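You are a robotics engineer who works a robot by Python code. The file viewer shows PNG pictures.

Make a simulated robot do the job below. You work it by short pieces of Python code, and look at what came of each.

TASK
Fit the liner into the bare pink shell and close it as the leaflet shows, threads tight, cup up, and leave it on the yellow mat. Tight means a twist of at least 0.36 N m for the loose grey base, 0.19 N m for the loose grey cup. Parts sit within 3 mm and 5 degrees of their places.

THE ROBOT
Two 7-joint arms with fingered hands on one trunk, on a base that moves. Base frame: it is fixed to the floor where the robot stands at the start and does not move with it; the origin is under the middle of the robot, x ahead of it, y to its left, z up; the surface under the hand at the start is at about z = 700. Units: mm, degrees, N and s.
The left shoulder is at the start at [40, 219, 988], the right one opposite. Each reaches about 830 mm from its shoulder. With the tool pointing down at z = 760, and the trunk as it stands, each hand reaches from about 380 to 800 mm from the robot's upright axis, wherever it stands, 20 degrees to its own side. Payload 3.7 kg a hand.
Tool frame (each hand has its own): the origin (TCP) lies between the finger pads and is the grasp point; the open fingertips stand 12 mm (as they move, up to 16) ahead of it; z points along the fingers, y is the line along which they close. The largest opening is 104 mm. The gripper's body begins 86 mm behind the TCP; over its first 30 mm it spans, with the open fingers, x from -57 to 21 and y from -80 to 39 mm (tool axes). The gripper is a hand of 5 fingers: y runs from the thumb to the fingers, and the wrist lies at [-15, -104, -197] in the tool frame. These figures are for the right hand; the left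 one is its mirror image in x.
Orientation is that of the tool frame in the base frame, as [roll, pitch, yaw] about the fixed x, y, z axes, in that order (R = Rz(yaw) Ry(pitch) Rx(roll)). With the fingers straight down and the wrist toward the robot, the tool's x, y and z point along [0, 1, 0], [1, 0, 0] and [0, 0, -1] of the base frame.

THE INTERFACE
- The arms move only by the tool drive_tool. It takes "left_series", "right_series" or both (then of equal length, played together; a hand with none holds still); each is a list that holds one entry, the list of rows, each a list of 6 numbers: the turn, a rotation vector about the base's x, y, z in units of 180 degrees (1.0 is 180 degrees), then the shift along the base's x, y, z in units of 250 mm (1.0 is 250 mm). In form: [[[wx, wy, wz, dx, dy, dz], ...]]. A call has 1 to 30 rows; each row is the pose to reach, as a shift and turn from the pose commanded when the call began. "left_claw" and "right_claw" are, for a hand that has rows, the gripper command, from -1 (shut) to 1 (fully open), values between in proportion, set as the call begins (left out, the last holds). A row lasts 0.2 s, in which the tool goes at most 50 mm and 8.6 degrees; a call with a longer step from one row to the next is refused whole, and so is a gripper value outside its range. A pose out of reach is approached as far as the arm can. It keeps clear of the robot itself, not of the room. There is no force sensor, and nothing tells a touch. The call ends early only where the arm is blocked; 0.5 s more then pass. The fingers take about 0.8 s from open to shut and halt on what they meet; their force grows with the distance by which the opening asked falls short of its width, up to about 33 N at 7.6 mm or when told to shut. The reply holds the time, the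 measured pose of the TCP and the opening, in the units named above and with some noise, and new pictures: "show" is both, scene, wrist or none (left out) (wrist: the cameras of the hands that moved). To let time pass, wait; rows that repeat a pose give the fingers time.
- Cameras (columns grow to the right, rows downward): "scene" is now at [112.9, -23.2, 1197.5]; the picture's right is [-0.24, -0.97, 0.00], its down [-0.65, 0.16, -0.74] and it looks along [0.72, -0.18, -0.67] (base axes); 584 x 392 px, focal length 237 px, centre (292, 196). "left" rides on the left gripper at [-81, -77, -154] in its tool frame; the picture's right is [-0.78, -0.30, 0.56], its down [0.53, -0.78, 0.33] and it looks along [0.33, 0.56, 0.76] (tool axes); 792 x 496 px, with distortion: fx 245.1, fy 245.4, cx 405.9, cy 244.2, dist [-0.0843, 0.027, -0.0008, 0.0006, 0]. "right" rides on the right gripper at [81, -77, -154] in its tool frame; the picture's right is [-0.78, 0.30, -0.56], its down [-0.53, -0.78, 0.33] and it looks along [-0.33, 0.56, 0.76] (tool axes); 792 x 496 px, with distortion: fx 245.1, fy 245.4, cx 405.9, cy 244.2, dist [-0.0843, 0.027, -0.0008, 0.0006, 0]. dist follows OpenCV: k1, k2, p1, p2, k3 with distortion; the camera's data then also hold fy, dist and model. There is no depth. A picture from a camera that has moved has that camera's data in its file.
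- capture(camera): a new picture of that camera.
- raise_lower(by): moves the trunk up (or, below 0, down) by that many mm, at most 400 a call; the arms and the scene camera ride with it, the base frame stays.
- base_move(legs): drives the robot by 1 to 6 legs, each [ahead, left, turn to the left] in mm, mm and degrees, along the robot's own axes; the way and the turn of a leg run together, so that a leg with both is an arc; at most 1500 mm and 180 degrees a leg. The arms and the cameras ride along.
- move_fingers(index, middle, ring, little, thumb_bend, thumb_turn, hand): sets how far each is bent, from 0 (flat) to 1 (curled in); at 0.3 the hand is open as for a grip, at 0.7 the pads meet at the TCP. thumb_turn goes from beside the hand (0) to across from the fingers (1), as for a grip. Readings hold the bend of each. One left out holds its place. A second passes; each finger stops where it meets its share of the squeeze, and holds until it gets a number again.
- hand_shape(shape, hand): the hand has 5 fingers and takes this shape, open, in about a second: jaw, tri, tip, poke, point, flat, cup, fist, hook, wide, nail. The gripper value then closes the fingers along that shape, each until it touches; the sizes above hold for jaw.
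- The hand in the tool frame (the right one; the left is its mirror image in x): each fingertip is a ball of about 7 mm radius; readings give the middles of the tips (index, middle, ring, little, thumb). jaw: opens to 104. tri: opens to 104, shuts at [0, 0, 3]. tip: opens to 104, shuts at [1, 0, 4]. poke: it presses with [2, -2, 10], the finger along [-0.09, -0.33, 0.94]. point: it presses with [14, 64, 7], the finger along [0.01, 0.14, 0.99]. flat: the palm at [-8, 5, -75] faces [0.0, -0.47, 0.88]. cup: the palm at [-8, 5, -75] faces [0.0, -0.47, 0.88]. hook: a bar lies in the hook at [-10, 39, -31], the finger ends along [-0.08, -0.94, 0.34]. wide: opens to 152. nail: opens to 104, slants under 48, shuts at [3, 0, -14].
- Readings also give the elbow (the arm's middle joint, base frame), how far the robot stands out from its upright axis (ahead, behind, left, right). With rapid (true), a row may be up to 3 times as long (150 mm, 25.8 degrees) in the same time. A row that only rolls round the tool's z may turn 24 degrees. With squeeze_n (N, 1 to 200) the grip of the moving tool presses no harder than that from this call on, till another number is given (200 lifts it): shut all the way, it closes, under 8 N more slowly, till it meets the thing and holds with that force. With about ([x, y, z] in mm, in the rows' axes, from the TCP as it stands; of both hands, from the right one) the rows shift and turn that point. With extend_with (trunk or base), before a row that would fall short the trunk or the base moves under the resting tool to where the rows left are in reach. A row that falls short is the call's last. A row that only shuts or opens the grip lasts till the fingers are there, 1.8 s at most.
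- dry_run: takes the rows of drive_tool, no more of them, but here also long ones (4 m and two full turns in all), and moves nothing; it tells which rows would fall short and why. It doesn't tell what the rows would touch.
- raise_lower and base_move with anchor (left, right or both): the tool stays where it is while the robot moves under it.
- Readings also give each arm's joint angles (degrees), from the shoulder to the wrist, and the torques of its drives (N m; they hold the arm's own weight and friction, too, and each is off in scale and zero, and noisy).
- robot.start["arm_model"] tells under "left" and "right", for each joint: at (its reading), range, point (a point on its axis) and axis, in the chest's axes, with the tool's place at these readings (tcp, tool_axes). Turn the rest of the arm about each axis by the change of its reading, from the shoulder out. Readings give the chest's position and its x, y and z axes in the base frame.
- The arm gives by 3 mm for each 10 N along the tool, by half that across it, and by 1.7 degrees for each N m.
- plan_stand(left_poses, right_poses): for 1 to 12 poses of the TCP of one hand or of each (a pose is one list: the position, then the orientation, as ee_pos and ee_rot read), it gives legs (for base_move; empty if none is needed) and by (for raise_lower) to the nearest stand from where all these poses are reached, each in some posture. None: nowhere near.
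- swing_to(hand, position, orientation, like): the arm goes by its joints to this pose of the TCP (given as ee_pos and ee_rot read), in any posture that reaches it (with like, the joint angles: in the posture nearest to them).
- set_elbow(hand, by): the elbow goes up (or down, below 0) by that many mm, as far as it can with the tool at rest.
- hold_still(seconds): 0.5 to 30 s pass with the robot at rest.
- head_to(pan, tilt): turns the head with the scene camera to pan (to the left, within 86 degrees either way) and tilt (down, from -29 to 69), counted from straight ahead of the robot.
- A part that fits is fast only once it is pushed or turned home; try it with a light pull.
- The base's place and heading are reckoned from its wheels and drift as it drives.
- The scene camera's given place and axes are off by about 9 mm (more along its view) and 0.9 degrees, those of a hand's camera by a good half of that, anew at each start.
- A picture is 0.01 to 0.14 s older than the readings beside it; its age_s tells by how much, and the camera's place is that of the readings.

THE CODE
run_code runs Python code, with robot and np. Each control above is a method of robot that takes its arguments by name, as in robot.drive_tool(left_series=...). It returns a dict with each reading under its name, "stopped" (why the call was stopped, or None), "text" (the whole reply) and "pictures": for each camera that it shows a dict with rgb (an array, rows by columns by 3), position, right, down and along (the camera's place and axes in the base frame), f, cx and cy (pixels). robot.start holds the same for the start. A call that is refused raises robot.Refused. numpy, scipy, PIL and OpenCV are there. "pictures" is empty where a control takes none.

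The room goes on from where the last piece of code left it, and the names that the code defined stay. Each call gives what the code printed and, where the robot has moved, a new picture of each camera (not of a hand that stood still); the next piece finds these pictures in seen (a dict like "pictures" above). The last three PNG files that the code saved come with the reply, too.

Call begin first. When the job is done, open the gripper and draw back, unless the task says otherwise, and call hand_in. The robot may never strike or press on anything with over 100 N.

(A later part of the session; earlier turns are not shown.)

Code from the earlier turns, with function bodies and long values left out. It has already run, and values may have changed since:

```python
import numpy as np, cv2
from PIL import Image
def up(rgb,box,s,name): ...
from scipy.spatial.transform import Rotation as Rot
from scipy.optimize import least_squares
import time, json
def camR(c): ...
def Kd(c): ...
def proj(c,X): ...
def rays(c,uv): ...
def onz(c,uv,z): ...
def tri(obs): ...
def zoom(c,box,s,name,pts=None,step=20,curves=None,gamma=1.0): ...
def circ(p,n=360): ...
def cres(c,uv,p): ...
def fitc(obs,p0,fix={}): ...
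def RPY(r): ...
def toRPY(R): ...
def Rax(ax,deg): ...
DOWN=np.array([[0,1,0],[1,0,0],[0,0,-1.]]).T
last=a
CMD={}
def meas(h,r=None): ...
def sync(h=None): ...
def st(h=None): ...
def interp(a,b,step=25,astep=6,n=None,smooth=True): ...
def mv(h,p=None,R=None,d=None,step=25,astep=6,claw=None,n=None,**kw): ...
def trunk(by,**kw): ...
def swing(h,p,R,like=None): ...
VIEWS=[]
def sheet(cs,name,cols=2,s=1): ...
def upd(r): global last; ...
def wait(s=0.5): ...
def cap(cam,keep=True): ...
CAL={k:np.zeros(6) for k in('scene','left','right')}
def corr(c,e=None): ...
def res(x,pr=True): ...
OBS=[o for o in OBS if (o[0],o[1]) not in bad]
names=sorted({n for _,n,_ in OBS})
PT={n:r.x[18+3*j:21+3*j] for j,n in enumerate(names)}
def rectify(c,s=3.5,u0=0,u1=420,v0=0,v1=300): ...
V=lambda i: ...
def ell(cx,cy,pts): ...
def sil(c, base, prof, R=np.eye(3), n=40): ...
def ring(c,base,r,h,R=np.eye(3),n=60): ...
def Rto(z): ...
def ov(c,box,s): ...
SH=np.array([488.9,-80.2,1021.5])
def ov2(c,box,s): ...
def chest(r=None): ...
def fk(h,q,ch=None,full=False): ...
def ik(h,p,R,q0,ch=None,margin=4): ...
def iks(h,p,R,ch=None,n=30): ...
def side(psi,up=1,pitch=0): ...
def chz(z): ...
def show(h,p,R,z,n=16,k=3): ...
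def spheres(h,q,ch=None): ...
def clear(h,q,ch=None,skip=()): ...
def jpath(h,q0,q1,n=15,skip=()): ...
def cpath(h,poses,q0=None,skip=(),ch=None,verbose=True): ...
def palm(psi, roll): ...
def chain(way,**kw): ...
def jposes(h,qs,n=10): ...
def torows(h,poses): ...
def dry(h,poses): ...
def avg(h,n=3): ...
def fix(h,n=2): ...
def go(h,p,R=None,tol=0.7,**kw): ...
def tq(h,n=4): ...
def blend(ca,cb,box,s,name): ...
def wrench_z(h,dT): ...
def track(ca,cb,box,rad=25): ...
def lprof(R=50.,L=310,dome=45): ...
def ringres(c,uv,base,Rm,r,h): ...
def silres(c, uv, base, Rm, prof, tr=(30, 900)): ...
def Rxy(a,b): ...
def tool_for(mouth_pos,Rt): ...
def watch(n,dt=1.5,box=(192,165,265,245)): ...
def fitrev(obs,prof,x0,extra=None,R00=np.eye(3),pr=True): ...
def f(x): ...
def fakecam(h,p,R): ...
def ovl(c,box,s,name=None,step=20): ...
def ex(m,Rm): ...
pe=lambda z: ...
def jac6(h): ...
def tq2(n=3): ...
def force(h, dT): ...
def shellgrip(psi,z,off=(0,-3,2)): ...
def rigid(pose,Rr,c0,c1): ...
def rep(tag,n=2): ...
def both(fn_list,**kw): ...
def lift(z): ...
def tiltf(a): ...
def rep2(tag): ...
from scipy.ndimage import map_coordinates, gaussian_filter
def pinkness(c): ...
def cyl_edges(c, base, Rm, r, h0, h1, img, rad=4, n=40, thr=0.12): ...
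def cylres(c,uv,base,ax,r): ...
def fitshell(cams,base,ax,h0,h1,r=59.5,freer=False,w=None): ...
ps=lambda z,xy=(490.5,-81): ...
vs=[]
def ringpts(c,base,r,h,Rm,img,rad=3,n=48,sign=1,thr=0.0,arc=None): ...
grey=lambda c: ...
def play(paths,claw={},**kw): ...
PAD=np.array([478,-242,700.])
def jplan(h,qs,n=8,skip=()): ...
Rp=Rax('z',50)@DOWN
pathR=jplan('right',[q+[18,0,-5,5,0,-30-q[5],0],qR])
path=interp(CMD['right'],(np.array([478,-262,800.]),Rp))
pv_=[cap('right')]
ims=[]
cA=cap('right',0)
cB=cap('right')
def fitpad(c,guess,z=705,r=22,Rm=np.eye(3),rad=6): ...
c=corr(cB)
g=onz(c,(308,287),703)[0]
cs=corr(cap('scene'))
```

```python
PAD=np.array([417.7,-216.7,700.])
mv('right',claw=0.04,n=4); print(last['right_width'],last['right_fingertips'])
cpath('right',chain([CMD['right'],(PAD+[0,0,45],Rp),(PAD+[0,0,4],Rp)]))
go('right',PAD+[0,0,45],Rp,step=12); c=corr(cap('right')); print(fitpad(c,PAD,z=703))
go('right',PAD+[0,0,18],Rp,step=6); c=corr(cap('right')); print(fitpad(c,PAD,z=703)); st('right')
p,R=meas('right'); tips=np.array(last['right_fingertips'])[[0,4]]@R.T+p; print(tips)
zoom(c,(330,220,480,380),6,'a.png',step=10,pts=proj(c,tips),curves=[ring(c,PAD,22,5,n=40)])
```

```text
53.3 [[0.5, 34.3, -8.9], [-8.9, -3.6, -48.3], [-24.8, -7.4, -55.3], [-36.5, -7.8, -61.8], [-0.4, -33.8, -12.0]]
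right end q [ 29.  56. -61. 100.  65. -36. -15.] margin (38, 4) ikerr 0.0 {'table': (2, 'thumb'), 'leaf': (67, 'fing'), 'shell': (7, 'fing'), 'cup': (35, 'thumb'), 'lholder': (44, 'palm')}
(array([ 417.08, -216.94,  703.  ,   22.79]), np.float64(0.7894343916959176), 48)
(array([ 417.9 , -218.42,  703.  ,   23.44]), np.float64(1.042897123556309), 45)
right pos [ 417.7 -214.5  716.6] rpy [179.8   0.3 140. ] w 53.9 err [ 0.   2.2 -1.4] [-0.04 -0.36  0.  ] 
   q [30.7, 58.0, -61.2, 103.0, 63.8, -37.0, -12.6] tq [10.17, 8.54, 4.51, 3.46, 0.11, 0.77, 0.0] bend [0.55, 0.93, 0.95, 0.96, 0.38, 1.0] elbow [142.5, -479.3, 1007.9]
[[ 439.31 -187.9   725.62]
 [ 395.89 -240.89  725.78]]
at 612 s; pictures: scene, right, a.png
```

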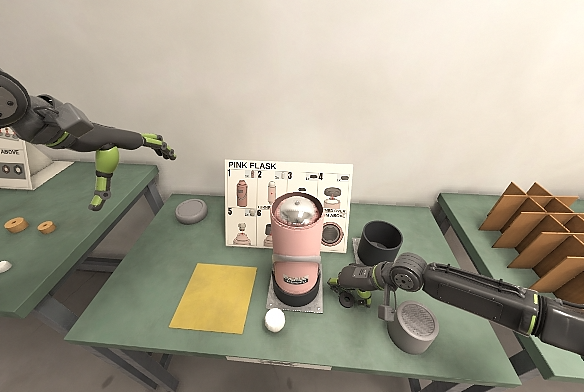

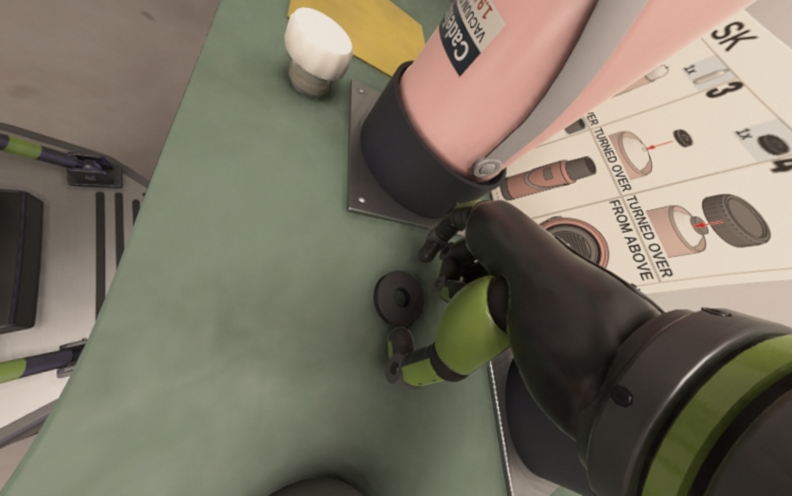

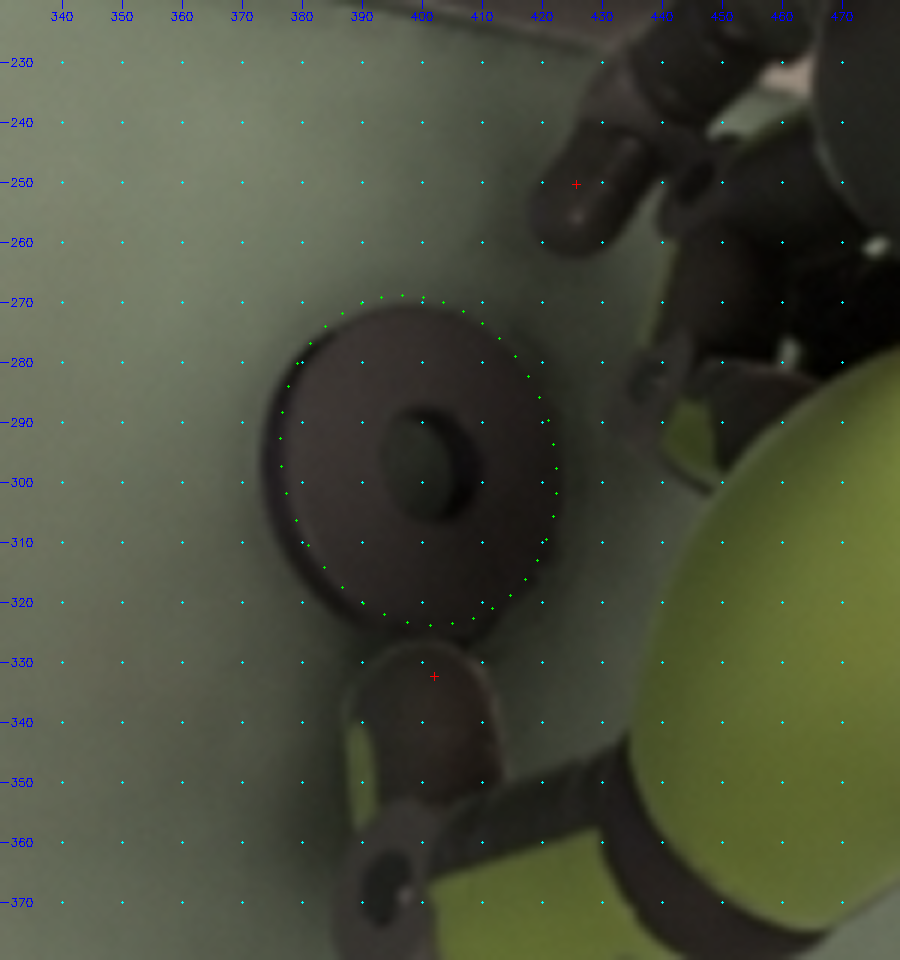

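```python
ex=(PT['TR']-PT['TL']); ex/=np.linalg.norm(ex); ey=(PT['BL']-PT['TL']); ey/=np.linalg.norm(ey)
sc=2.0
def rect2(c):
    c=corr(c); U,V_=np.meshgrid(np.arange(-10,430,1/sc),np.arange(-10,310,1/sc)); X=PT['TL']+U.reshape(-1,1)*ex+V_.reshape(-1,1)*ey
    q=(X-c['position'])@camR(c); ok=(q[:,2]>20)&(np.hypot(q[:,0],q[:,1])<1.9*q[:,2])
    uv=proj(c,X); uv[~ok]=-100; uv=uv.astype(np.float32).reshape(U.shape+(2,))
    return cv2.remap(c['rgb'].mean(2).astype(np.float32),uv[...,0],uv[...,1],cv2.INTER_CUBIC),uv
ref,_=rect2(VIEWS[16]); refb=cv2.GaussianBlur(ref,(0,0),1.5)
mask=np.zeros(ref.shape,np.uint8); mask[50:590,70:830]=1
fp=cv2.goodFeaturesToTrack(refb,70,0.02,40,mask=mask,blockSize=15)[:,0].astype(int); print(len(fp))
H=22
def leafobs(c):
    im,uv=rect2(c); imb=cv2.GaussianBlur(im,(0,0),1.5); out=[]
    for k,(x,y) in enumerate(fp):
        w=uv[y-H:y+H,x-H:x+H]
        if w.min()<4 or w[...,0].max()>c['rgb'].shape[1]-4 or w[...,1].max()>c['rgb'].shape[0]-4: continue
        J=np.stack([uv[y,x+1]-uv[y,x-1],uv[y+1,x]-uv[y-1,x]])*sc/2
        if np.linalg.svd(J)[1][1]<0.33: continue
        S=14; m=cv2.matchTemplate(imb[y-H-S:y+H+S,x-H-S:x+H+S],refb[y-H:y+H,x-H:x+H],cv2.TM_CCOEFF_NORMED); _,v,_,(i,j)=cv2.minMaxLoc(m)
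        if v<0.85 or not(0<i<2*S and 0<j<2*S): continue
        sp=lambda a,b,c:0.5*(a-c)/(a-2*b+c)
        X=x+i-S+sp(*m[j,i-1:i+2]);Y=y+j-S+sp(*m[j-1:j+2,i])
        out.append((k,np.array([map_coordinates(uv[...,0],[[Y],[X]],order=1)[0],map_coordinates(uv[...,1],[[Y],[X]],order=1)[0]])))
    return out
LO={}
for c in VIEWS:
    o=leafobs(c)
    if len(o)>=8: LO[c['id']]=o
print({k:(VIEWS[k]['cam'][0],len(v)) for k,v in LO.items()})
```

```text
69
{0: ('s', 27), 1: ('l', 65), 2: ('r', 62), 4: ('l', 59), 5: ('r', 59), 6: ('l', 67), 7: ('l', 66), 8: ('l', 62), 9: ('l', 56), 10: ('l', 56), 11: ('l', 58), 12: ('l', 28), 13: ('l', 67), 14: ('r', 63), 15: ('r', 46), 16: ('r', 69), 17: ('r', 53), 18: ('r', 48), 19: ('r', 66), 20: ('s', 27), 21: ('r', 26), 22: ('s', 14), 23: ('l', 60), 24: ('s', 30), 25: ('r', 26), 26: ('s', 30), 27: ('r', 26), 28: ('r', 15), 29: ('s', 13), 30: ('r', 16), 31: ('s', 13), 32: ('r', 16), 33: ('r', 15), 34: ('r', 15), 35: ('r', 10), 36: ('s', 13), 37: ('l', 60), 38: ('s', 13), 39: ('r', 10), 40: ('s', 13), 41: ('s', 13), 42: ('r', 8), 43: ('s', 13), 44: ('s', 14), 45: ('r', 10), 46: ('s', 28), 47: ('r', 15), 50: ('l', 51), 52: ('l', 51), 53: ('l', 8), 59: ('l', 9), 61: ('r', 25), 62: ('l', 16), 63: ('l', 16), 64: ('r', 24), 66: ('l', 15), 67: ('r', 23), 69: ('l', 18), 71: ('l', 33), 73: ('l', 41), 75: ('l', 50), 76: ('r', 24), 77: ('l', 39), 78: ('l', 53), 80: ('r', 34), 81: ('r', 42), 82: ('r', 49), 83: ('r', 44), 84: ('r', 44), 86: ('r', 28), 87: ('r', 27)}
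at 612 s; pictures: none, as the robot has not moved
```

```python
from scipy.sparse import lil_matrix
ids=sorted(set(LO)|{o[0] for o in OBS}); cams=('scene','left','right'); nF=len(fp); nN=len(names)
uv0=fp/sc-10
ez=np.cross(ex,ey); ez/=np.linalg.norm(ez); ey2=np.cross(ez,ex); RL0=np.stack([ex,ey2,ez],1)
o1=18;o2=o1+6;o3=o2+2*nF;o4=o3+3*nN;N=o4+6*len(ids)
dat=[]
for i in ids:
    l=LO.get(i,[]); o=[(names.index(n),uv) for j,n,uv in OBS if j==i]
    dat.append((VIEWS[i],np.array([k for k,_ in l],int),np.array([u for _,u in l]).reshape(-1,2),np.array([k for k,_ in o],int),np.array([u for _,u in o]).reshape(-1,2)))
def res2(x):
    Rl_=RL0@Rot.from_rotvec(np.radians(x[o1+3:o2])).as_matrix()
    F=PT['TL']+x[o1:o1+3]+np.c_[uv0+x[o2:o3].reshape(-1,2),np.zeros(nF)]@Rl_.T; Xs=x[o3:o4].reshape(-1,3); out=[]
    for j,(c,k,u,k2,u2) in enumerate(dat):
        ci=cams.index(c['cam']); cc=corr(c,x[6*ci:6*ci+6]+x[o4+6*j:o4+6*j+6])
        out.append((proj(cc,np.vstack([F[k],Xs[k2]]))-np.vstack([u,u2])).ravel()/np.r_[np.full(2*len(k),0.35),np.full(2*len(k2),0.5)])
    out.append(x[:18]/np.array([6,6,9,.6,.6,.6]+[4,4,4,.4,.4,.4]*2)); out.append(x[o2:o3]/1.5); out.append(x[o4:]/np.tile([.7,.7,.7,.1,.1,.1],len(ids)))
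    return np.concatenate(out)
x0=np.zeros(N); x0[:18]=np.concatenate([CAL[k] for k in cams]); x0[o3:o4]=np.concatenate([PT[n] for n in names])
M=len(res2(x0)); Sp=lil_matrix((M,N),dtype=int); r_=0
for j,(c,k,u,k2,u2) in enumerate(dat):
    ci=cams.index(c['cam']); n=2*(len(k)+len(k2)); Sp[r_:r_+n,6*ci:6*ci+6]=1; Sp[r_:r_+n,o4+6*j:o4+6*j+6]=1; Sp[r_:r_+2*len(k),o1:o2]=1
    for a_,kk in enumerate(k): Sp[r_+2*a_:r_+2*a_+2,o2+2*kk:o2+2*kk+2]=1
    for a_,kk in enumerate(k2): Sp[r_+2*(len(k)+a_):r_+2*(len(k)+a_)+2,o3+3*kk:o3+3*kk+3]=1
    r_+=n
for idx in list(range(18))+list(range(o2,o3))+list(range(o4,N)): Sp[r_,idx]=1; r_+=1
from scipy.optimize._numdiff import approx_derivative, group_columns
grp=group_columns(Sp); x=x0.copy(); t0=time.time()
for it in range(6):
    f=res2(x); J=approx_derivative(res2,x,method='2-point',abs_step=1e-4,sparsity=(Sp,grp)).toarray(); w=1/np.sqrt(1+(f/2)**2); w[-(18+2*nF+6*len(ids)):]=1
    A=(J*w[:,None]); Hs=A.T@A; x=x-np.linalg.solve(Hs+1e-6*np.eye(N),A.T@(f*w))
f=res2(x); sd=np.sqrt(np.diag(np.linalg.inv(Hs))); print(time.time()-t0,'median res',np.median(np.abs(f)))
for j,k in enumerate(cams): print(k,'old',CAL[k],'new',x[6*j:6*j+6],'sd',sd[6*j:6*j+6])
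nz=x[o4:].reshape(-1,6)
for k in cams: print(k,'view noise',nz[[c[0]['cam']==k for c in dat]].std(0))
for j,n in enumerate(names): print(n,x[o3+3*j:o3+3*j+3],end='; ')
XBA=x
```

```text
4.485623836517334 median res 0.12859727153446854
scene old [-7.32  3.36 -3.26  0.48 -0.58 -0.17] new [-9.17  2.3  -3.12  0.39 -0.37 -0.12] sd [1.06 1.19 0.68 0.09 0.08 0.06]
left old [ 5.61  1.29 -7.41  0.4  -0.07  0.02] new [ 5.63 -0.53 -8.08  0.35 -0.04  0.15] sd [0.37 0.36 0.31 0.04 0.04 0.03]
right old [-3.2  -1.03  1.3   0.21  0.42  0.59] new [-1.4  -2.84  2.45 -0.03  0.31  0.62] sd [0.22 0.21 0.25 0.03 0.03 0.03]
scene view noise [0.04 0.05 0.07 0.01 0.01 0.01]
left view noise [0.24 0.32 0.42 0.06 0.04 0.04]
right view noise [0.36 0.37 0.44 0.03 0.04 0.04]
BL [677.63 136.25 705.96]; BR [ 574.69 -270.8   706.78]; TL [823.1   99.   965.59]; TR [ 720.28 -307.67  965.87]; lNL [ 500.23 -280.88  706.63]; lNR [ 465.71 -414.7   705.14]; m1 [621.77 225.09 702.87]; m2 [571.3   32.5  702.88]; m3 [378.49  82.4  702.13]; m4 [428.77 275.56 701.75]; pFL [587.81 -24.02 705.76]; pFR [ 547.4  -178.13  704.75]; pNL [432.98  15.11 704.54]; pNR [ 393.06 -138.52  704.65];
at 612 s; pictures: none, as the robot has not moved
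```

```python
for j,k in enumerate(cams): CAL[k]=XBA[6*j:6*j+6].copy()
PT={n:XBA[o3+3*j:o3+3*j+3].copy() for j,n in enumerate(names)}
TZ=701.5
c=corr(VIEWS[-1]); print(c['cam'])
def toolcam(c):
    # the camera in its tool frame, free of reading noise
    h=c['cam']; d=dict(c.get('raw',c)); d.pop('corr',None); M=CTm[h]; d.update(position=CPm[h],right=M[:,0],down=M[:,1],along=M[:,2]); return corr(d)
CTm={};CPm={}
for h in('left','right'):
    L=[v for v in VIEWS if v['cam']==h and 'read' in v and v['id']>6]
    Ps=np.array([meas(h,v['read'])[1].T@(v['position']-meas(h,v['read'])[0]) for v in L]); Rs=Rot.from_matrix([meas(h,v['read'])[1].T@camR(v) for v in L])
    CPm[h]=np.median(Ps,0); CTm[h]=Rs.mean().as_matrix(); print(h,CPm[h],Ps.std(0),len(L))
tc=toolcam(c); print(proj(tc,np.array(last['right_fingertips'])[[0,4]]),'seen (426,253.5),(401,337)')
for v in VIEWS[-5:]:
    if v['cam']=='right': print(fitpad(corr(v),PAD,z=TZ+3))
vs=[corr(v) for v in vs]
print(tri([(vs[0],(490.3,259.6)),(vs[1],(497.3,262.3)),(corr(cs),(296.8,204))]))
o=[(c,ringpts(c,SH,55.5,0,np.eye(3),grey(c),thr=12)) for c in vs+[corr(cs),corr(pv_[0])]]
print('inner rim',fitc(o,[490,-81,1021,55.5]),[len(x[1]) for x in o])
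for g_ in (-0.06,-0.14):
    mv('right',claw=g_,n=4); print(last['right_width'],last['right_fingertips'][0],last['right_fingertips'][4])
```

```text
right
left [ -81.22  -76.54 -154.39] [0.61 1.08 0.96] 24
right [  81.12  -77.25 -154.74] [1.03 1.12 0.71] 31
[[424.14 253.65]
 [399.95 337.41]] seen (426,253.5),(401,337)
(array([ 419.16, -215.97,  704.5 ,   22.39]), np.float64(0.3848313306290453), 48)
(array([ 419.17, -216.1 ,  704.5 ,   22.39]), np.float64(0.4731783084519046), 48)
(array([ 418.13, -216.3 ,  704.5 ,   22.64]), np.float64(0.7784227886450766), 48)
(array([ 418.91, -217.69,  704.5 ,   23.26]), np.float64(1.0201408037970647), 45)
(array([ 489.37,  -80.88, 1034.13]), [array([ 0.9, -0.1]), array([-0.9, -0.3]), array([-0.1,  0. ])])
inner rim (array([ 488.37,  -80.39, 1022.4 ,   55.51]), np.float64(0.6266403841179441)) [48, 48, 48, 47]
49.2 [0.9, 32.3, -13.2] [1.6, -31.7, -14.2]
45.0 [0.8, 29.5, -14.4] [0.8, -29.7, -15.6]
at 614 s; pictures: scene, right
```

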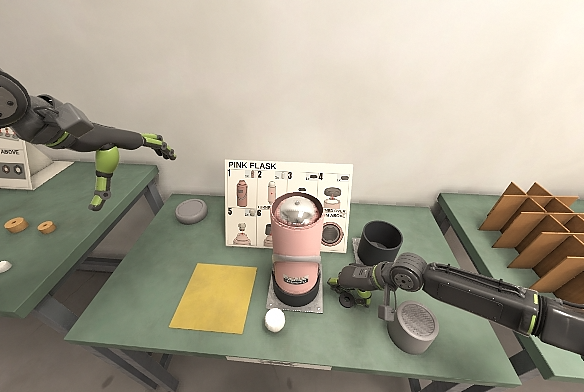

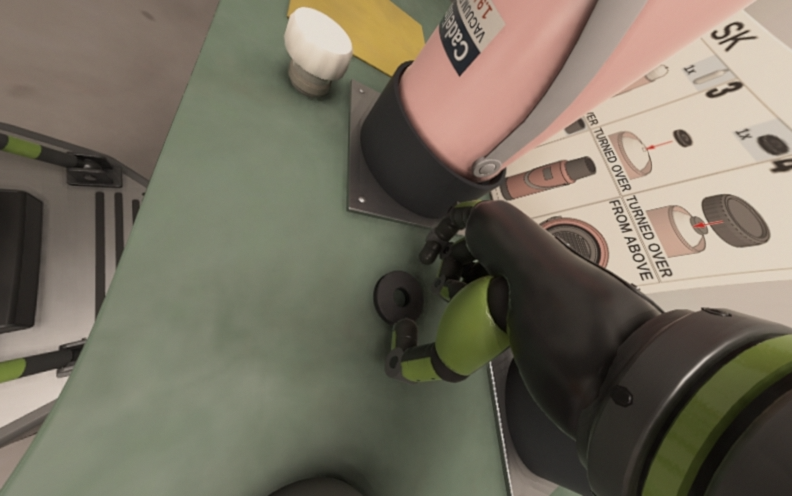

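```python
PAD=np.array([419,-216.2,TZ])
mv('right',claw=0.0,n=4); tp=np.array(last['right_fingertips'])[[0,4]]; print(last['right_width'],tp)
off=np.r_[tp.mean(0)[:2],0]
def pz(z): return np.r_[PAD[:2],z]-Rp@off
go('right',pz(704),Rp,step=4,tol=0.5)
def padtool(c,zt,r=22.2,guess=(0,0),rad=6):
    tc=toolcam(c); g=tc['rgb'].astype(float); return tc
c=cap('right'); tc=toolcam(c); zt_=CMD['right'][0][2]-(TZ+5.5)
zoom(tc,(360,230,470,370),7,'a.png',step=10,pts=proj(tc,tp),curves=[ring(tc,np.r_[off[:2],zt_],22.2,0,n=40),ring(tc,np.r_[off[:2],zt_],7.6,0,n=20)]); st('right')
```

```text
52.1 [[  1.1  32.5 -11.4]
 [  0.  -33.6 -12.5]]
right pos [ 419.8 -217.3  704.8] rpy [-179.9   -0.1  139.9] w 52.1 err [ 0.03 -1.17  0.8 ] [-0.01  0.14 -0.1 ] 
   q [30.5, 56.6, -61.7, 100.1, 65.2, -36.1, -14.8] tq [9.18, 8.64, 4.55, 3.1, 0.23, 0.69, 0.03] bend [0.57, 0.93, 0.95, 0.96, 0.38, 1.0] elbow [141.8, -476.4, 1002.9]
at 620 s; pictures: scene, right, a.png
```

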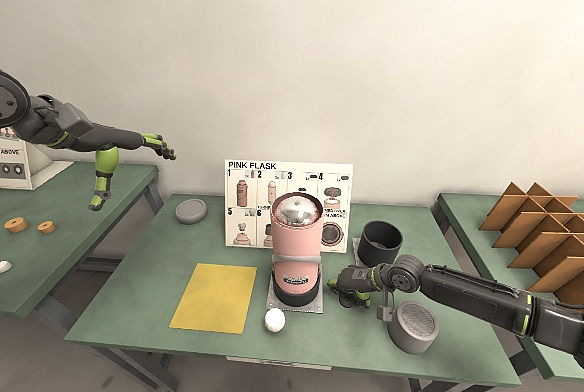

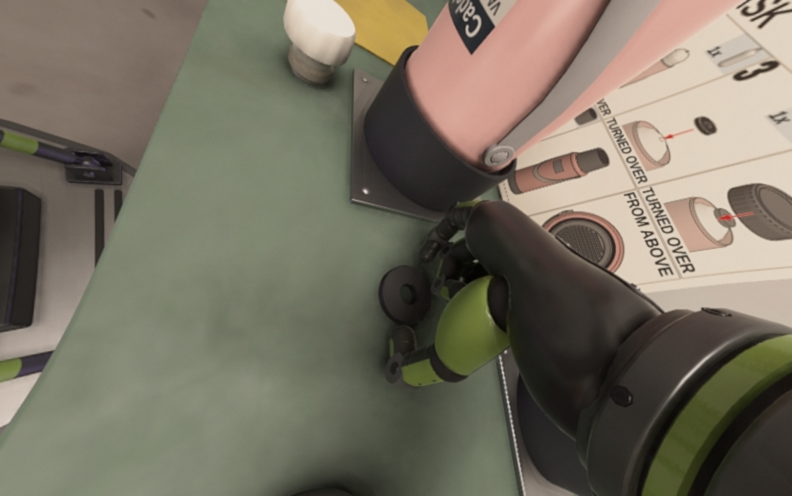

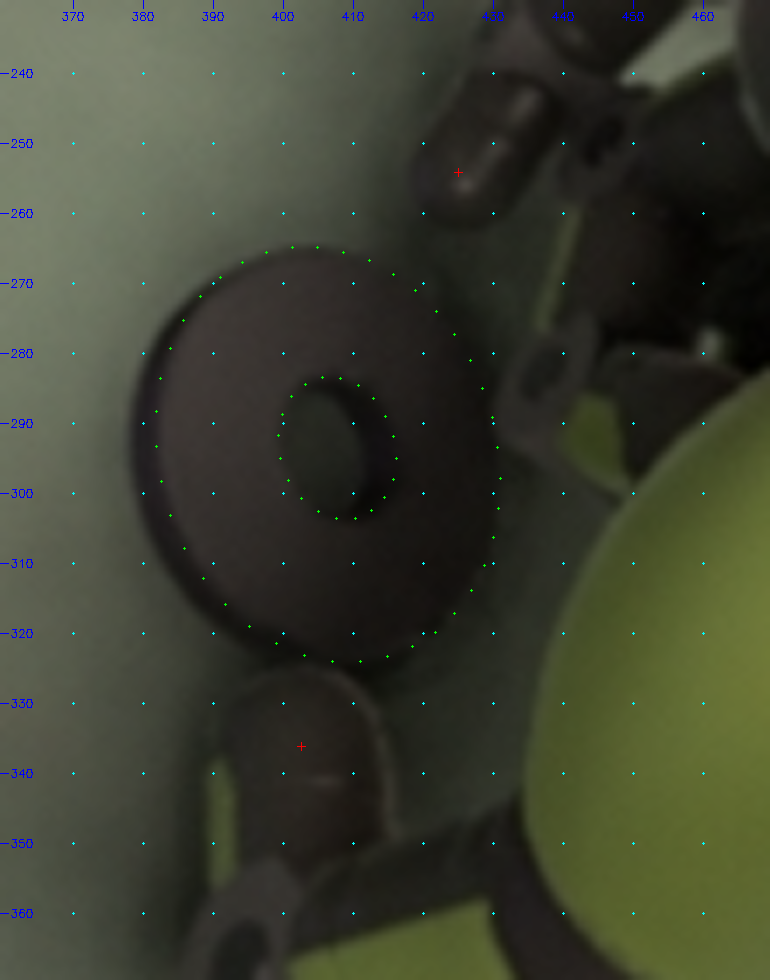

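```python
Tb=tq('right',3)
for z in (699,697,695.5,694,692.5,691):
    mv('right',pz(z),n=2); T=tq('right',2); F=force('right',T-Tb); print(z,meas('right')[0][2],F)
    if F[2]<-3: break
mv('right',claw=-1,n=6,squeeze_n=5); print(last['right_width'],last['right_fingertips'][0],last['right_fingertips'][4],force('right',tq('right',2)-Tb))
mv('right',d=(0,0,32),n=5); wait(0.5); print(last['right_width'],last['right_fingertips'][0],last['right_fingertips'][4])
c=cap('right'); tc=toolcam(c)
zoom(tc,(360,230,470,370),7,'a.png',step=10,gamma=0.6)
```

```text
699 701.3 [-0.2  -0.14  0.42]
697 698.6 [-0.23  0.14  0.52]
695.5 696.5 [-0.2  -0.59 -0.25]
694 696.3 [ 0.92  0.85 -6.25]
38.4 [2.6, 26.4, -14.0] [1.9, -27.6, -15.4] [ 0.24  0.09 -0.29]
38.4 [2.6, 26.4, -14.0] [1.9, -27.6, -15.4]
at 634 s; pictures: scene, right, a.png
```

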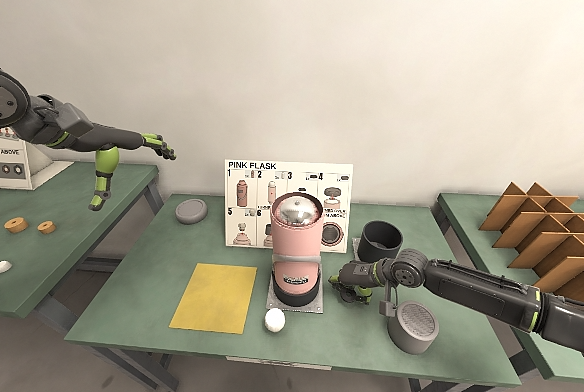

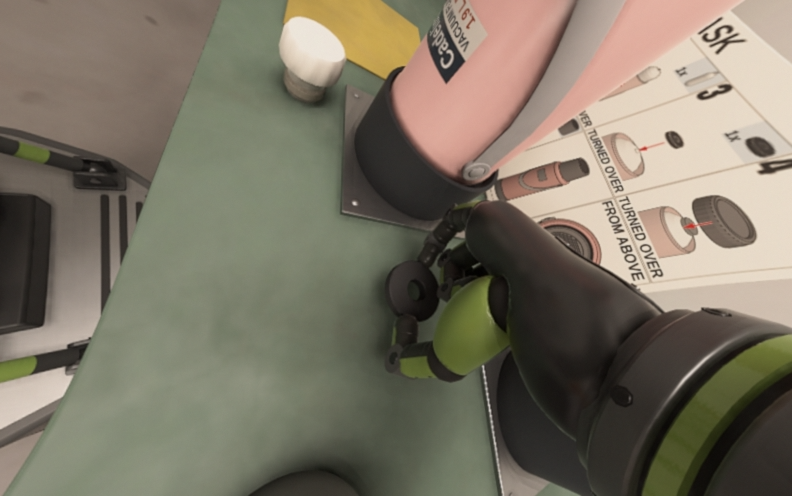

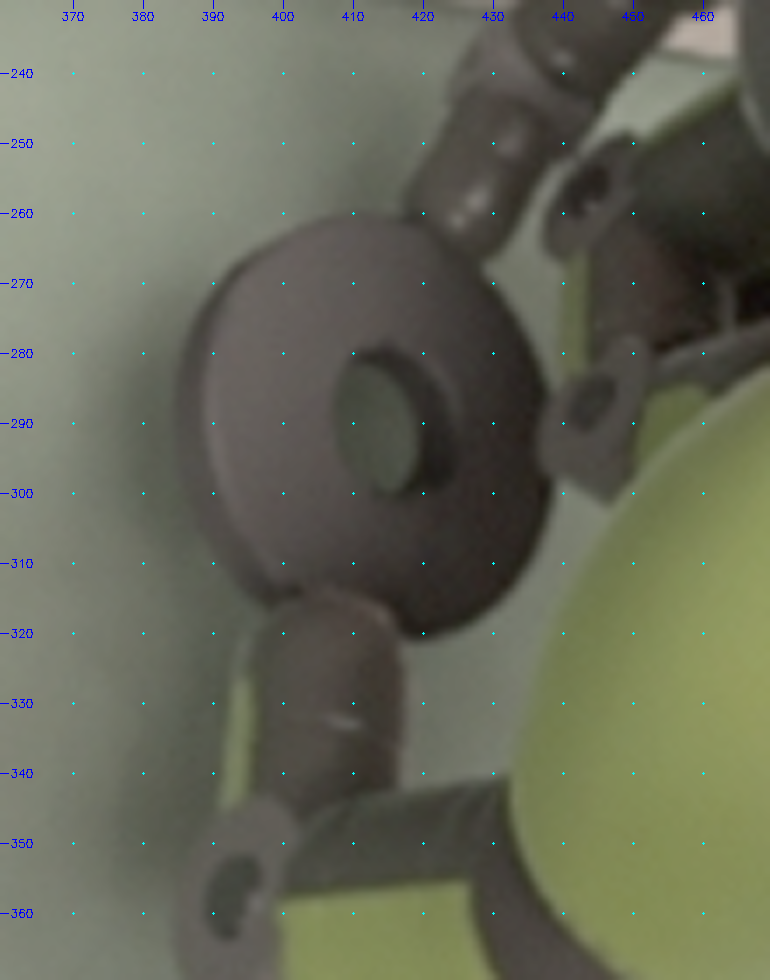

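```python
def fitring5(items,x0,R00=np.eye(3),prior=0.02):
    # items: (cam, uv, r, h); returns centre and frame
    def f(x):
        Rm=R00@Rxy(x[3],x[4]); out=[]
        for c,uv,r,h in items:
            pts=ring(c,x[:3],r,h,Rm,360); uv=np.array(uv,float); j=np.linalg.norm(uv[:,None]-pts[None],axis=2).argmin(1)
            T=pts[(j+1)%360]-pts[j-1]; T/=np.linalg.norm(T,axis=1)[:,None]; e=uv-pts[j]; out.append(e[:,0]*T[:,1]-e[:,1]*T[:,0])
        return np.r_[np.concatenate(out),(x-x0)*prior]
    x0=np.array(x0,float); r=least_squares(f,x0,loss='soft_l1',x_scale=[1,1,1,.02,.02],jac=lambda x:np.stack([(f(x+d)-f(x-d))/(2*np.abs(d).sum()) for d in np.diag([.1,.1,.1,.002,.002])],1))
    return r.x[:3],R00@Rxy(*r.x[3:]),np.sqrt(np.mean(r.fun**2))
pc,pR,e=fitring5([(tc,[(388.3,286),(391,272),(400,263),(412,259.7),(421,262.5),(432,275),(438.5,298),(434,313),(421,321),(392,304),(398,311.5)],22.2,0),(tc,[(407.3,288),(409,281),(414,278.7),(421,283),(424.5,292),(421.5,299.5),(415,300),(409.5,296)],7.6,0)],[0.5,-0.5,-12,0,0])
print(pc,pR[:,2],e)
PIP=np.array([489.4,-80.8,1034.])
tgt=lambda z:np.r_[PIP[:2],z]-Rp@pc
path=chain([CMD['right'],((415,-222,900),Rp),((415,-222,1075),Rp),(tgt(1068),Rp)],step=14); cpath('right',path,skip=('shell',))
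c0=c; play({'right':path}); go('right',tgt(1068),Rp); st('right')
VL2=(np.array([500,120,1085.]),Rax('z',-62)@Rax('y',-45)@DOWN); c=fakecam('left',*VL2); print(c['position'],proj(c,PIP))
cpath('left',interp(CMD['left'],VL2))
crc=cap('right'); print(track(c0,crc,(386,258,440,322)),last['right_width'])
crc=corr(crc); zoom(crc,(320,230,470,380),6,'a.png',step=10,pts=proj(crc,[PIP]),curves=[ring(crc,[488.5,-80.4,1022],55.5,0)])
```

```text
[  1.93  -0.53 -14.4 ] [ 0.01 -0.02  1.  ] 0.4538841526337097
right end q [ 76.  36. -54. 104.  77. -83.  12.] margin (22, 4) ikerr 0.0 {'table': (37, 'thumb'), 'cup': (35, 'thumb'), 'lholder': (81, 'palm')}
right pos [ 491.1  -82.3 1053.8] rpy [180.    0.1 140. ] w 38.6 err [-0.12 -0.67  0.2 ] [-0.06 -0.08 -0.  ] 
   q [76.6, 36.1, -54.2, 104.4, 77.2, -83.0, 12.0] tq [15.28, 0.98, 5.2, 0.99, 0.08, 0.82, -0.02] bend [0.65, 1.0, 1.0, 1.0, 0.45, 1.0] elbow [301.0, -391.6, 1108.9]
[ 351.8   226.19 1139.45] [[513.32 218.03]]
left end q [ 70.  65. -68. 110. 136. -24. -52.] margin (28, 5) ikerr 0.001 {}
[0.38 0.21 0.63] 38.6
at 646 s; pictures: scene, right, a.png
```

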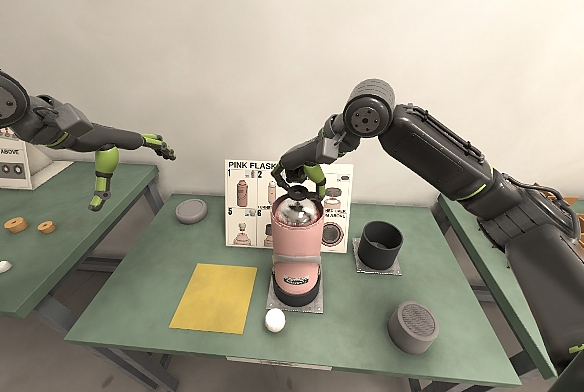

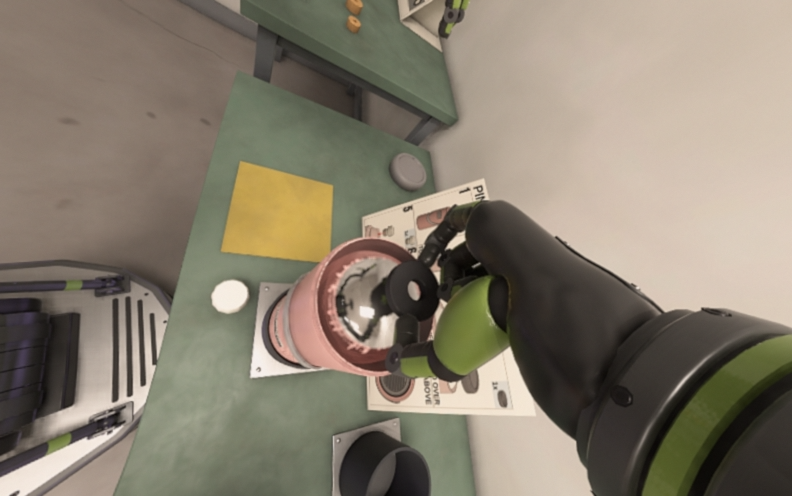

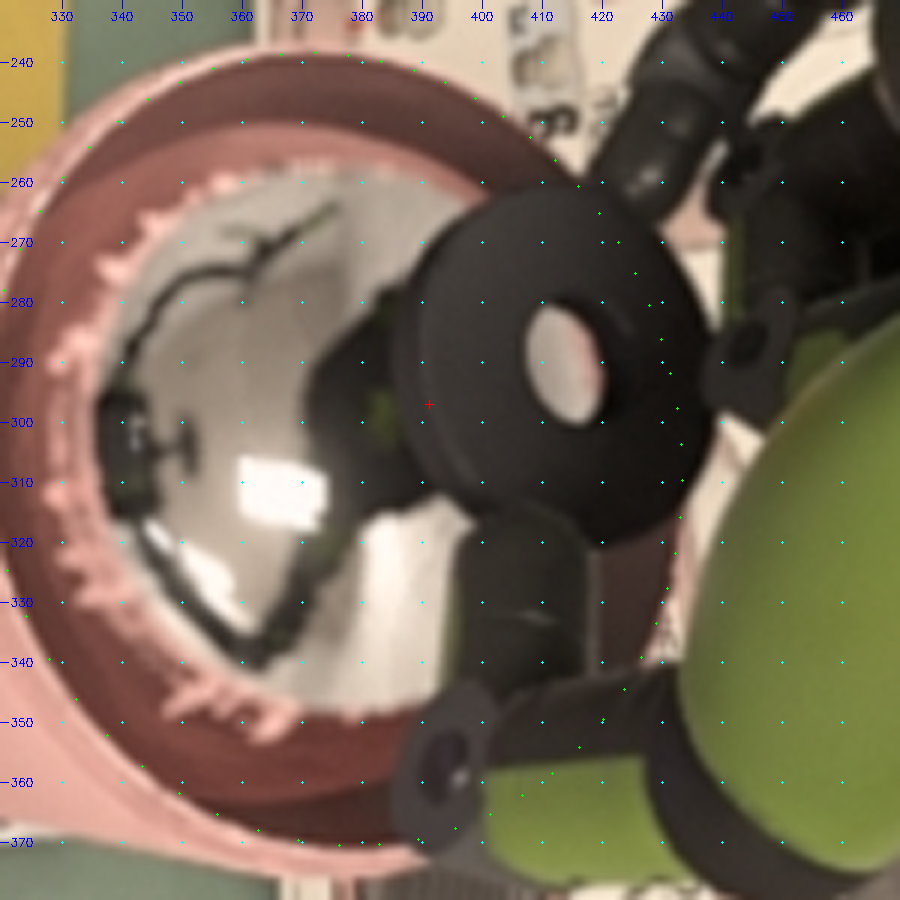

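```python
VL2=(np.array([560,75,1085.]),Rax('z',-42)@Rax('y',-50)@DOWN); c=fakecam('left',*VL2); print(c['position'],proj(c,PIP))
fix('left'); path=interp(CMD['left'],VL2,step=15,astep=4); cpath('left',path); play({'left':path}); st('left')
mv('right',tgt(1054),step=4); wait(1)
clc=corr(cap('left')); cs=corr(cap('scene')); crc=corr(cap('right')); p,R=avg('right',3); pw=p+R@pc; print(pw)
u=proj(clc,PIP)[0]
zoom(clc,(u[0]-70,u[1]-65,u[0]+60,u[1]+50),8,'a.png',step=10,pts=proj(clc,[PIP]),curves=[ring(clc,pw,22.2,0,n=40),ring(clc,pw,22.2,-5.5,n=40),ring(clc,[488.5,-80.4,1022],55.5,0)])
zoom(cs,(265,170,330,235),14,'b.png',step=10,pts=proj(cs,[PIP]),curves=[ring(cs,pw,22.2,0,n=40),ring(cs,[488.5,-80.4,1022],55.5,0)]);
```

```text
[ 381.35  126.86 1125.  ] [[618.16 214.1 ]]
left end q [ 70.  54. -71. 114.  24. -18.  56.] margin (29, 4) ikerr 0.001 {}
left pos [ 561.2   74.7 1085.4] rpy [129.8   0.2  48.3] w 152.0 err [ 1.2 -0.3  0.4] [-0.28 -0.02  0.3 ] 
   q [67.3, 53.7, -68.3, 113.9, 24.4, -18.4, 54.1] tq [10.95, 3.44, 6.92, 2.84, -0.3, 0.85, -0.01] bend [0.14, 0.16, 0.13, 0.0, 0.0, 1.0] elbow [229.0, 465.3, 1094.1]
[ 489.56  -80.79 1054.  ]
at 655 s; pictures: scene, right, left, a.png, b.png
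```

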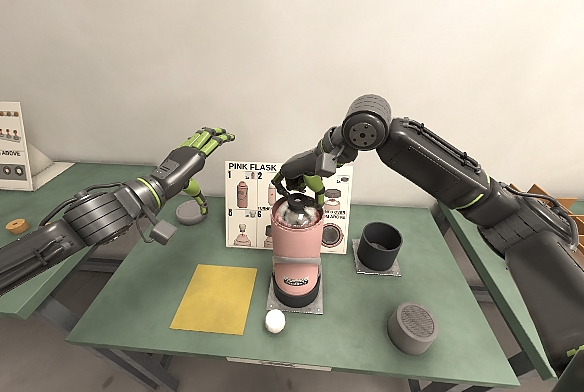

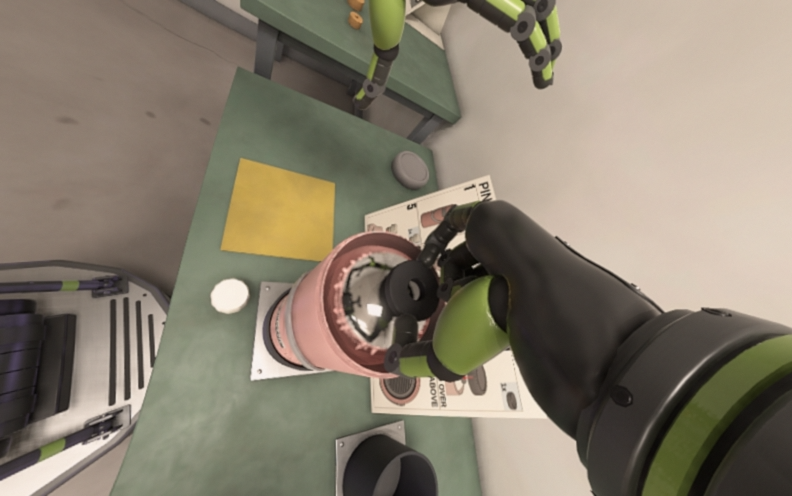

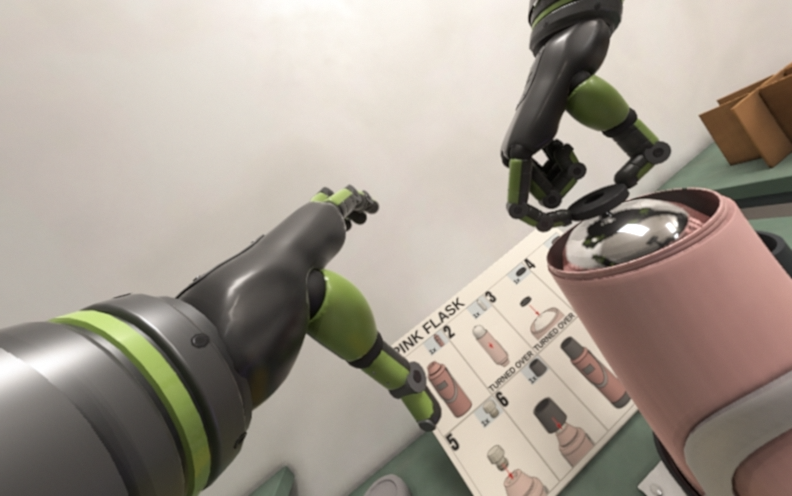

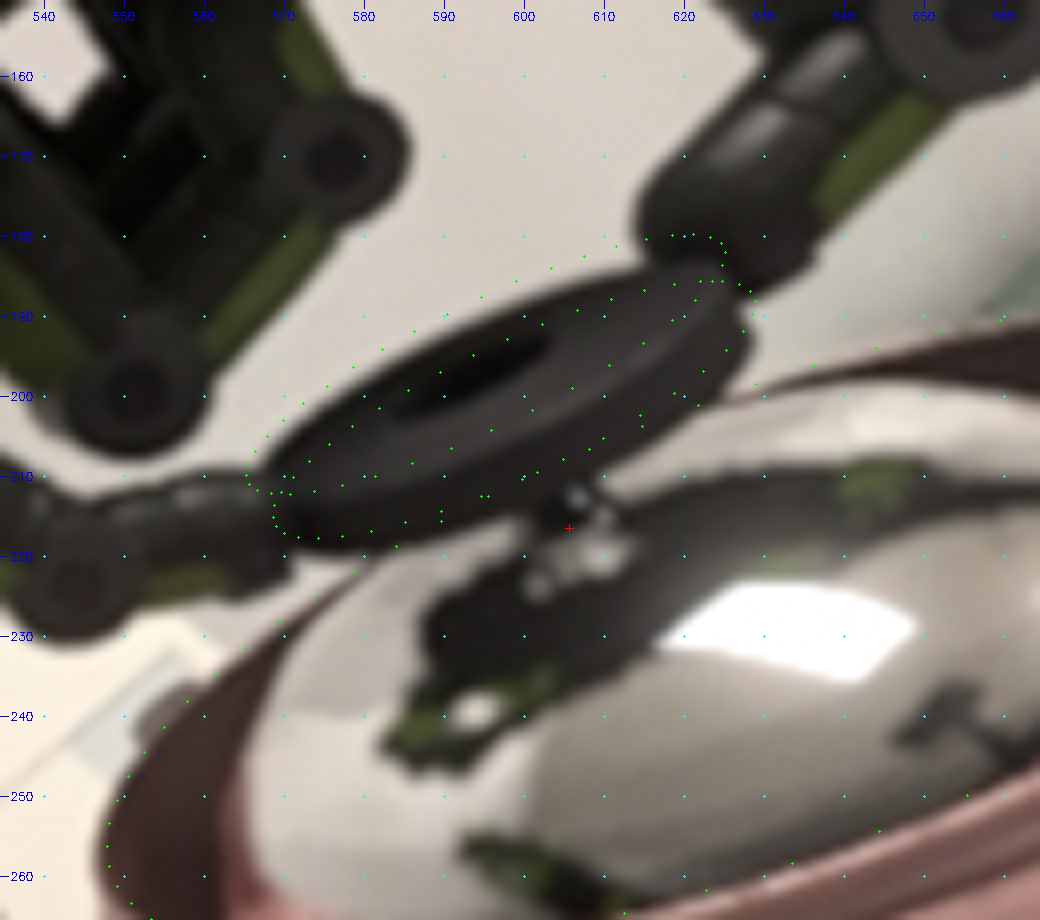

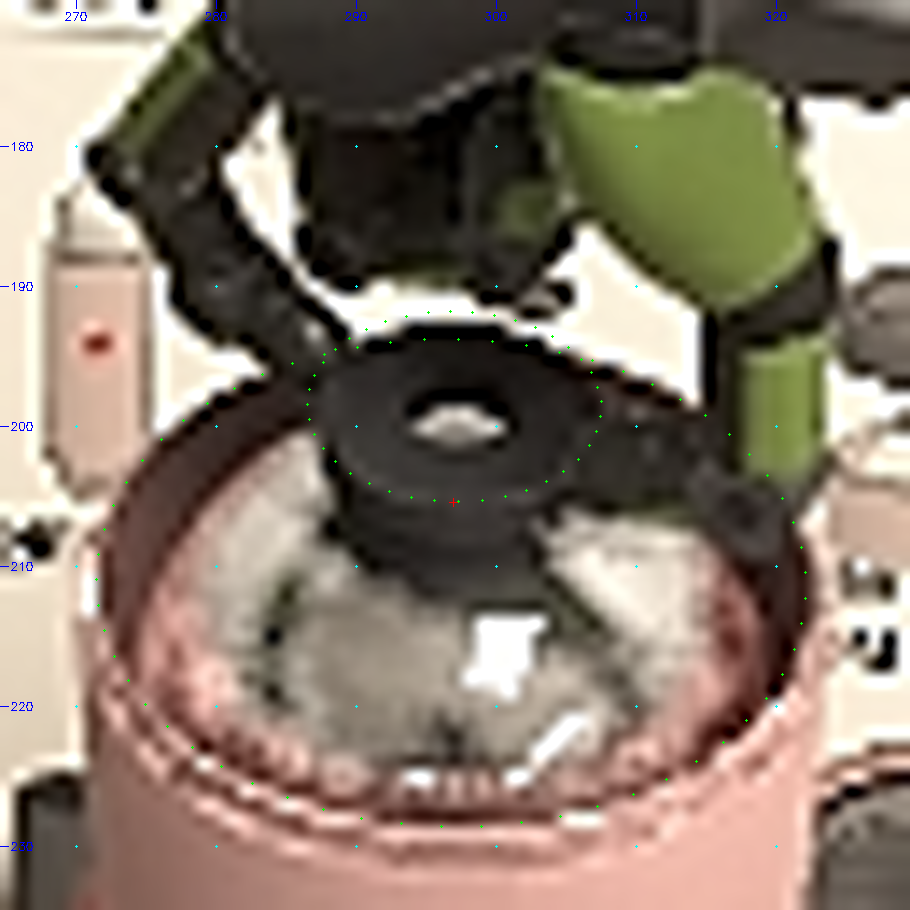

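```python
PIP2=PIP+[-0.8,0,0]; tgt=lambda z:np.r_[PIP2[:2],z]-Rp@pc
mv('right',tgt(1049),n=3); Tb=tq('right',3); ims=[]
for z in (1045,1042,1040,1038.5,1037,1035.5,1034):
    mv('right',tgt(z),n=2); T=tq('right',2); F=force('right',T-Tb); c=cap('left',0); print(z,F,last['right_width'],last['right_fingertips'][0],last['right_fingertips'][4])
    im=zoom(c,(550,175,670,255),4.2,None,step=0,gamma=0.7); cv2.putText(im,str(z),(5,25),0,0.8,(255,0,0),2); ims.append(im)
    if F[2]<-2: break
while len(ims)%3: ims.append(ims[-1]*0)
Image.fromarray(np.vstack([np.hstack(ims[i:i+3]) for i in range(0,len(ims),3)])).save('a.png')
zoom(cap('right',0),(360,230,470,370),7,'b.png',step=0,gamma=0.6);
```

```text
1045 [-0.28 -0.17  0.85] 38.7 [1.3, 27.4, -14.2] [1.0, -27.5, -15.4]
1042 [-0.45 -0.65 -1.97] 39.3 [1.3, 27.4, -14.2] [0.6, -27.4, -16.1]
1040 [-0.68 -1.09 -3.71] 38.6 [1.2, 27.2, -14.7] [1.7, -26.0, -15.0]
at 662 s; pictures: scene, right, a.png, b.png
```

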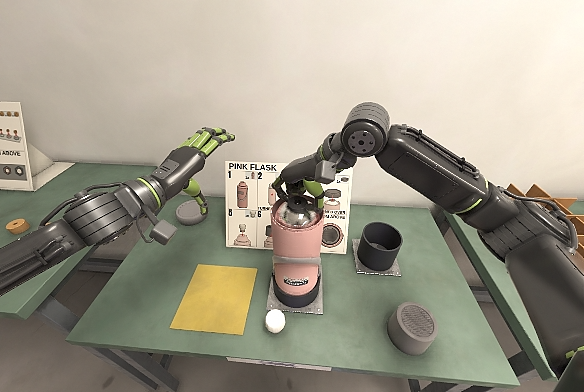

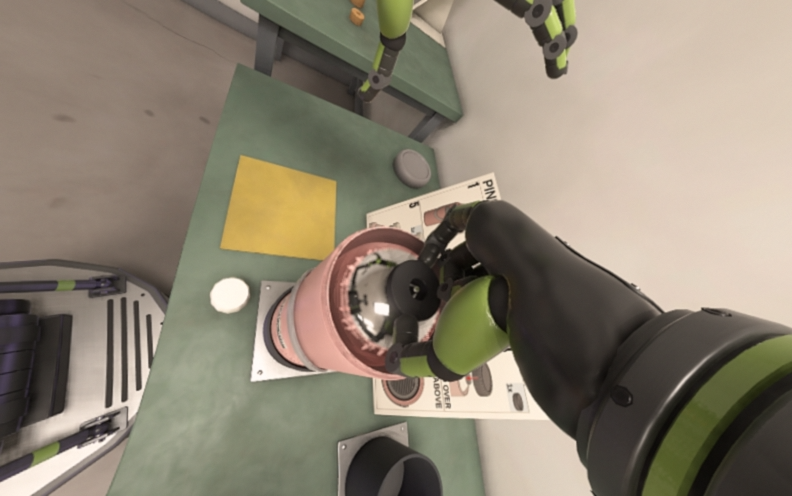

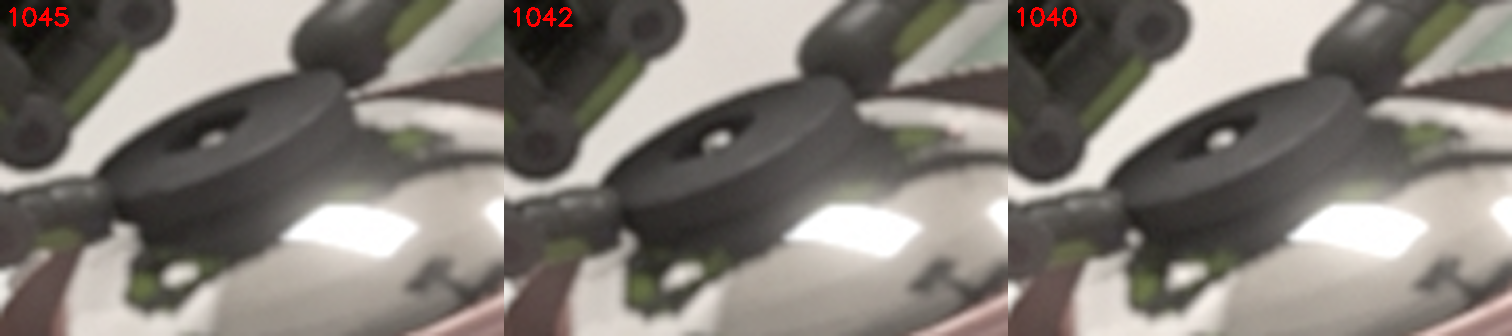

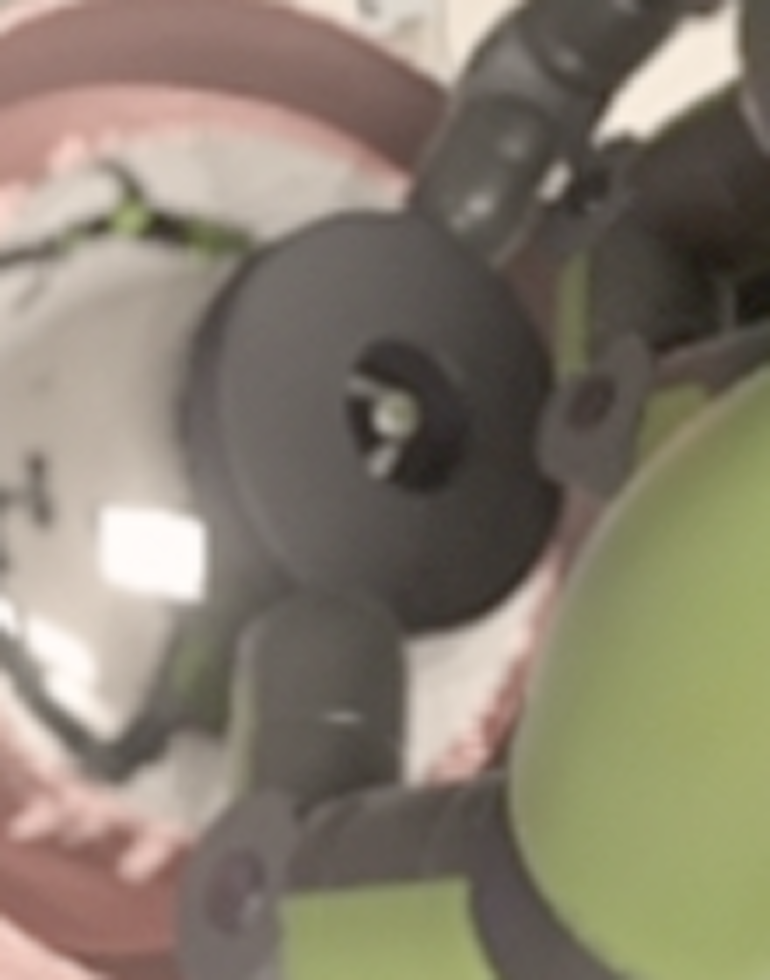

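```python
mv('right',tgt(1041.5),n=2)
mv('right',claw=-0.06,n=4,squeeze_n=200); print(last['right_width'])
mv('right',d=(0,0,6),n=3); mv('right',claw=0.2,n=2); mv('right',d=(0,0,45),step=8)
mv('right',(455,-130,1110),step=12); wait(1)
clc=corr(cap('left')); cs=corr(cap('scene')); crc=corr(cap('right'))
pw=np.array([489.5,-80.8,1041.5])
u=proj(clc,PIP)[0]
zoom(clc,(u[0]-70,u[1]-55,u[0]+120,u[1]+75),6,'a.png',step=10,curves=[ring(clc,pw,22.2,0,n=40),ring(clc,[488.5,-80.4,1022],55.5,0)],gamma=0.7)
u=proj(crc,PIP)[0]
zoom(crc,(u[0]-75,u[1]-70,u[0]+65,u[1]+70),7,'b.png',step=10,curves=[ring(crc,pw,22.2,0,n=40),ring(crc,[488.5,-80.4,1022],55.5,0)],gamma=0.7);
```

```text
48.7
at 672 s; pictures: scene, right, a.png, b.png
```

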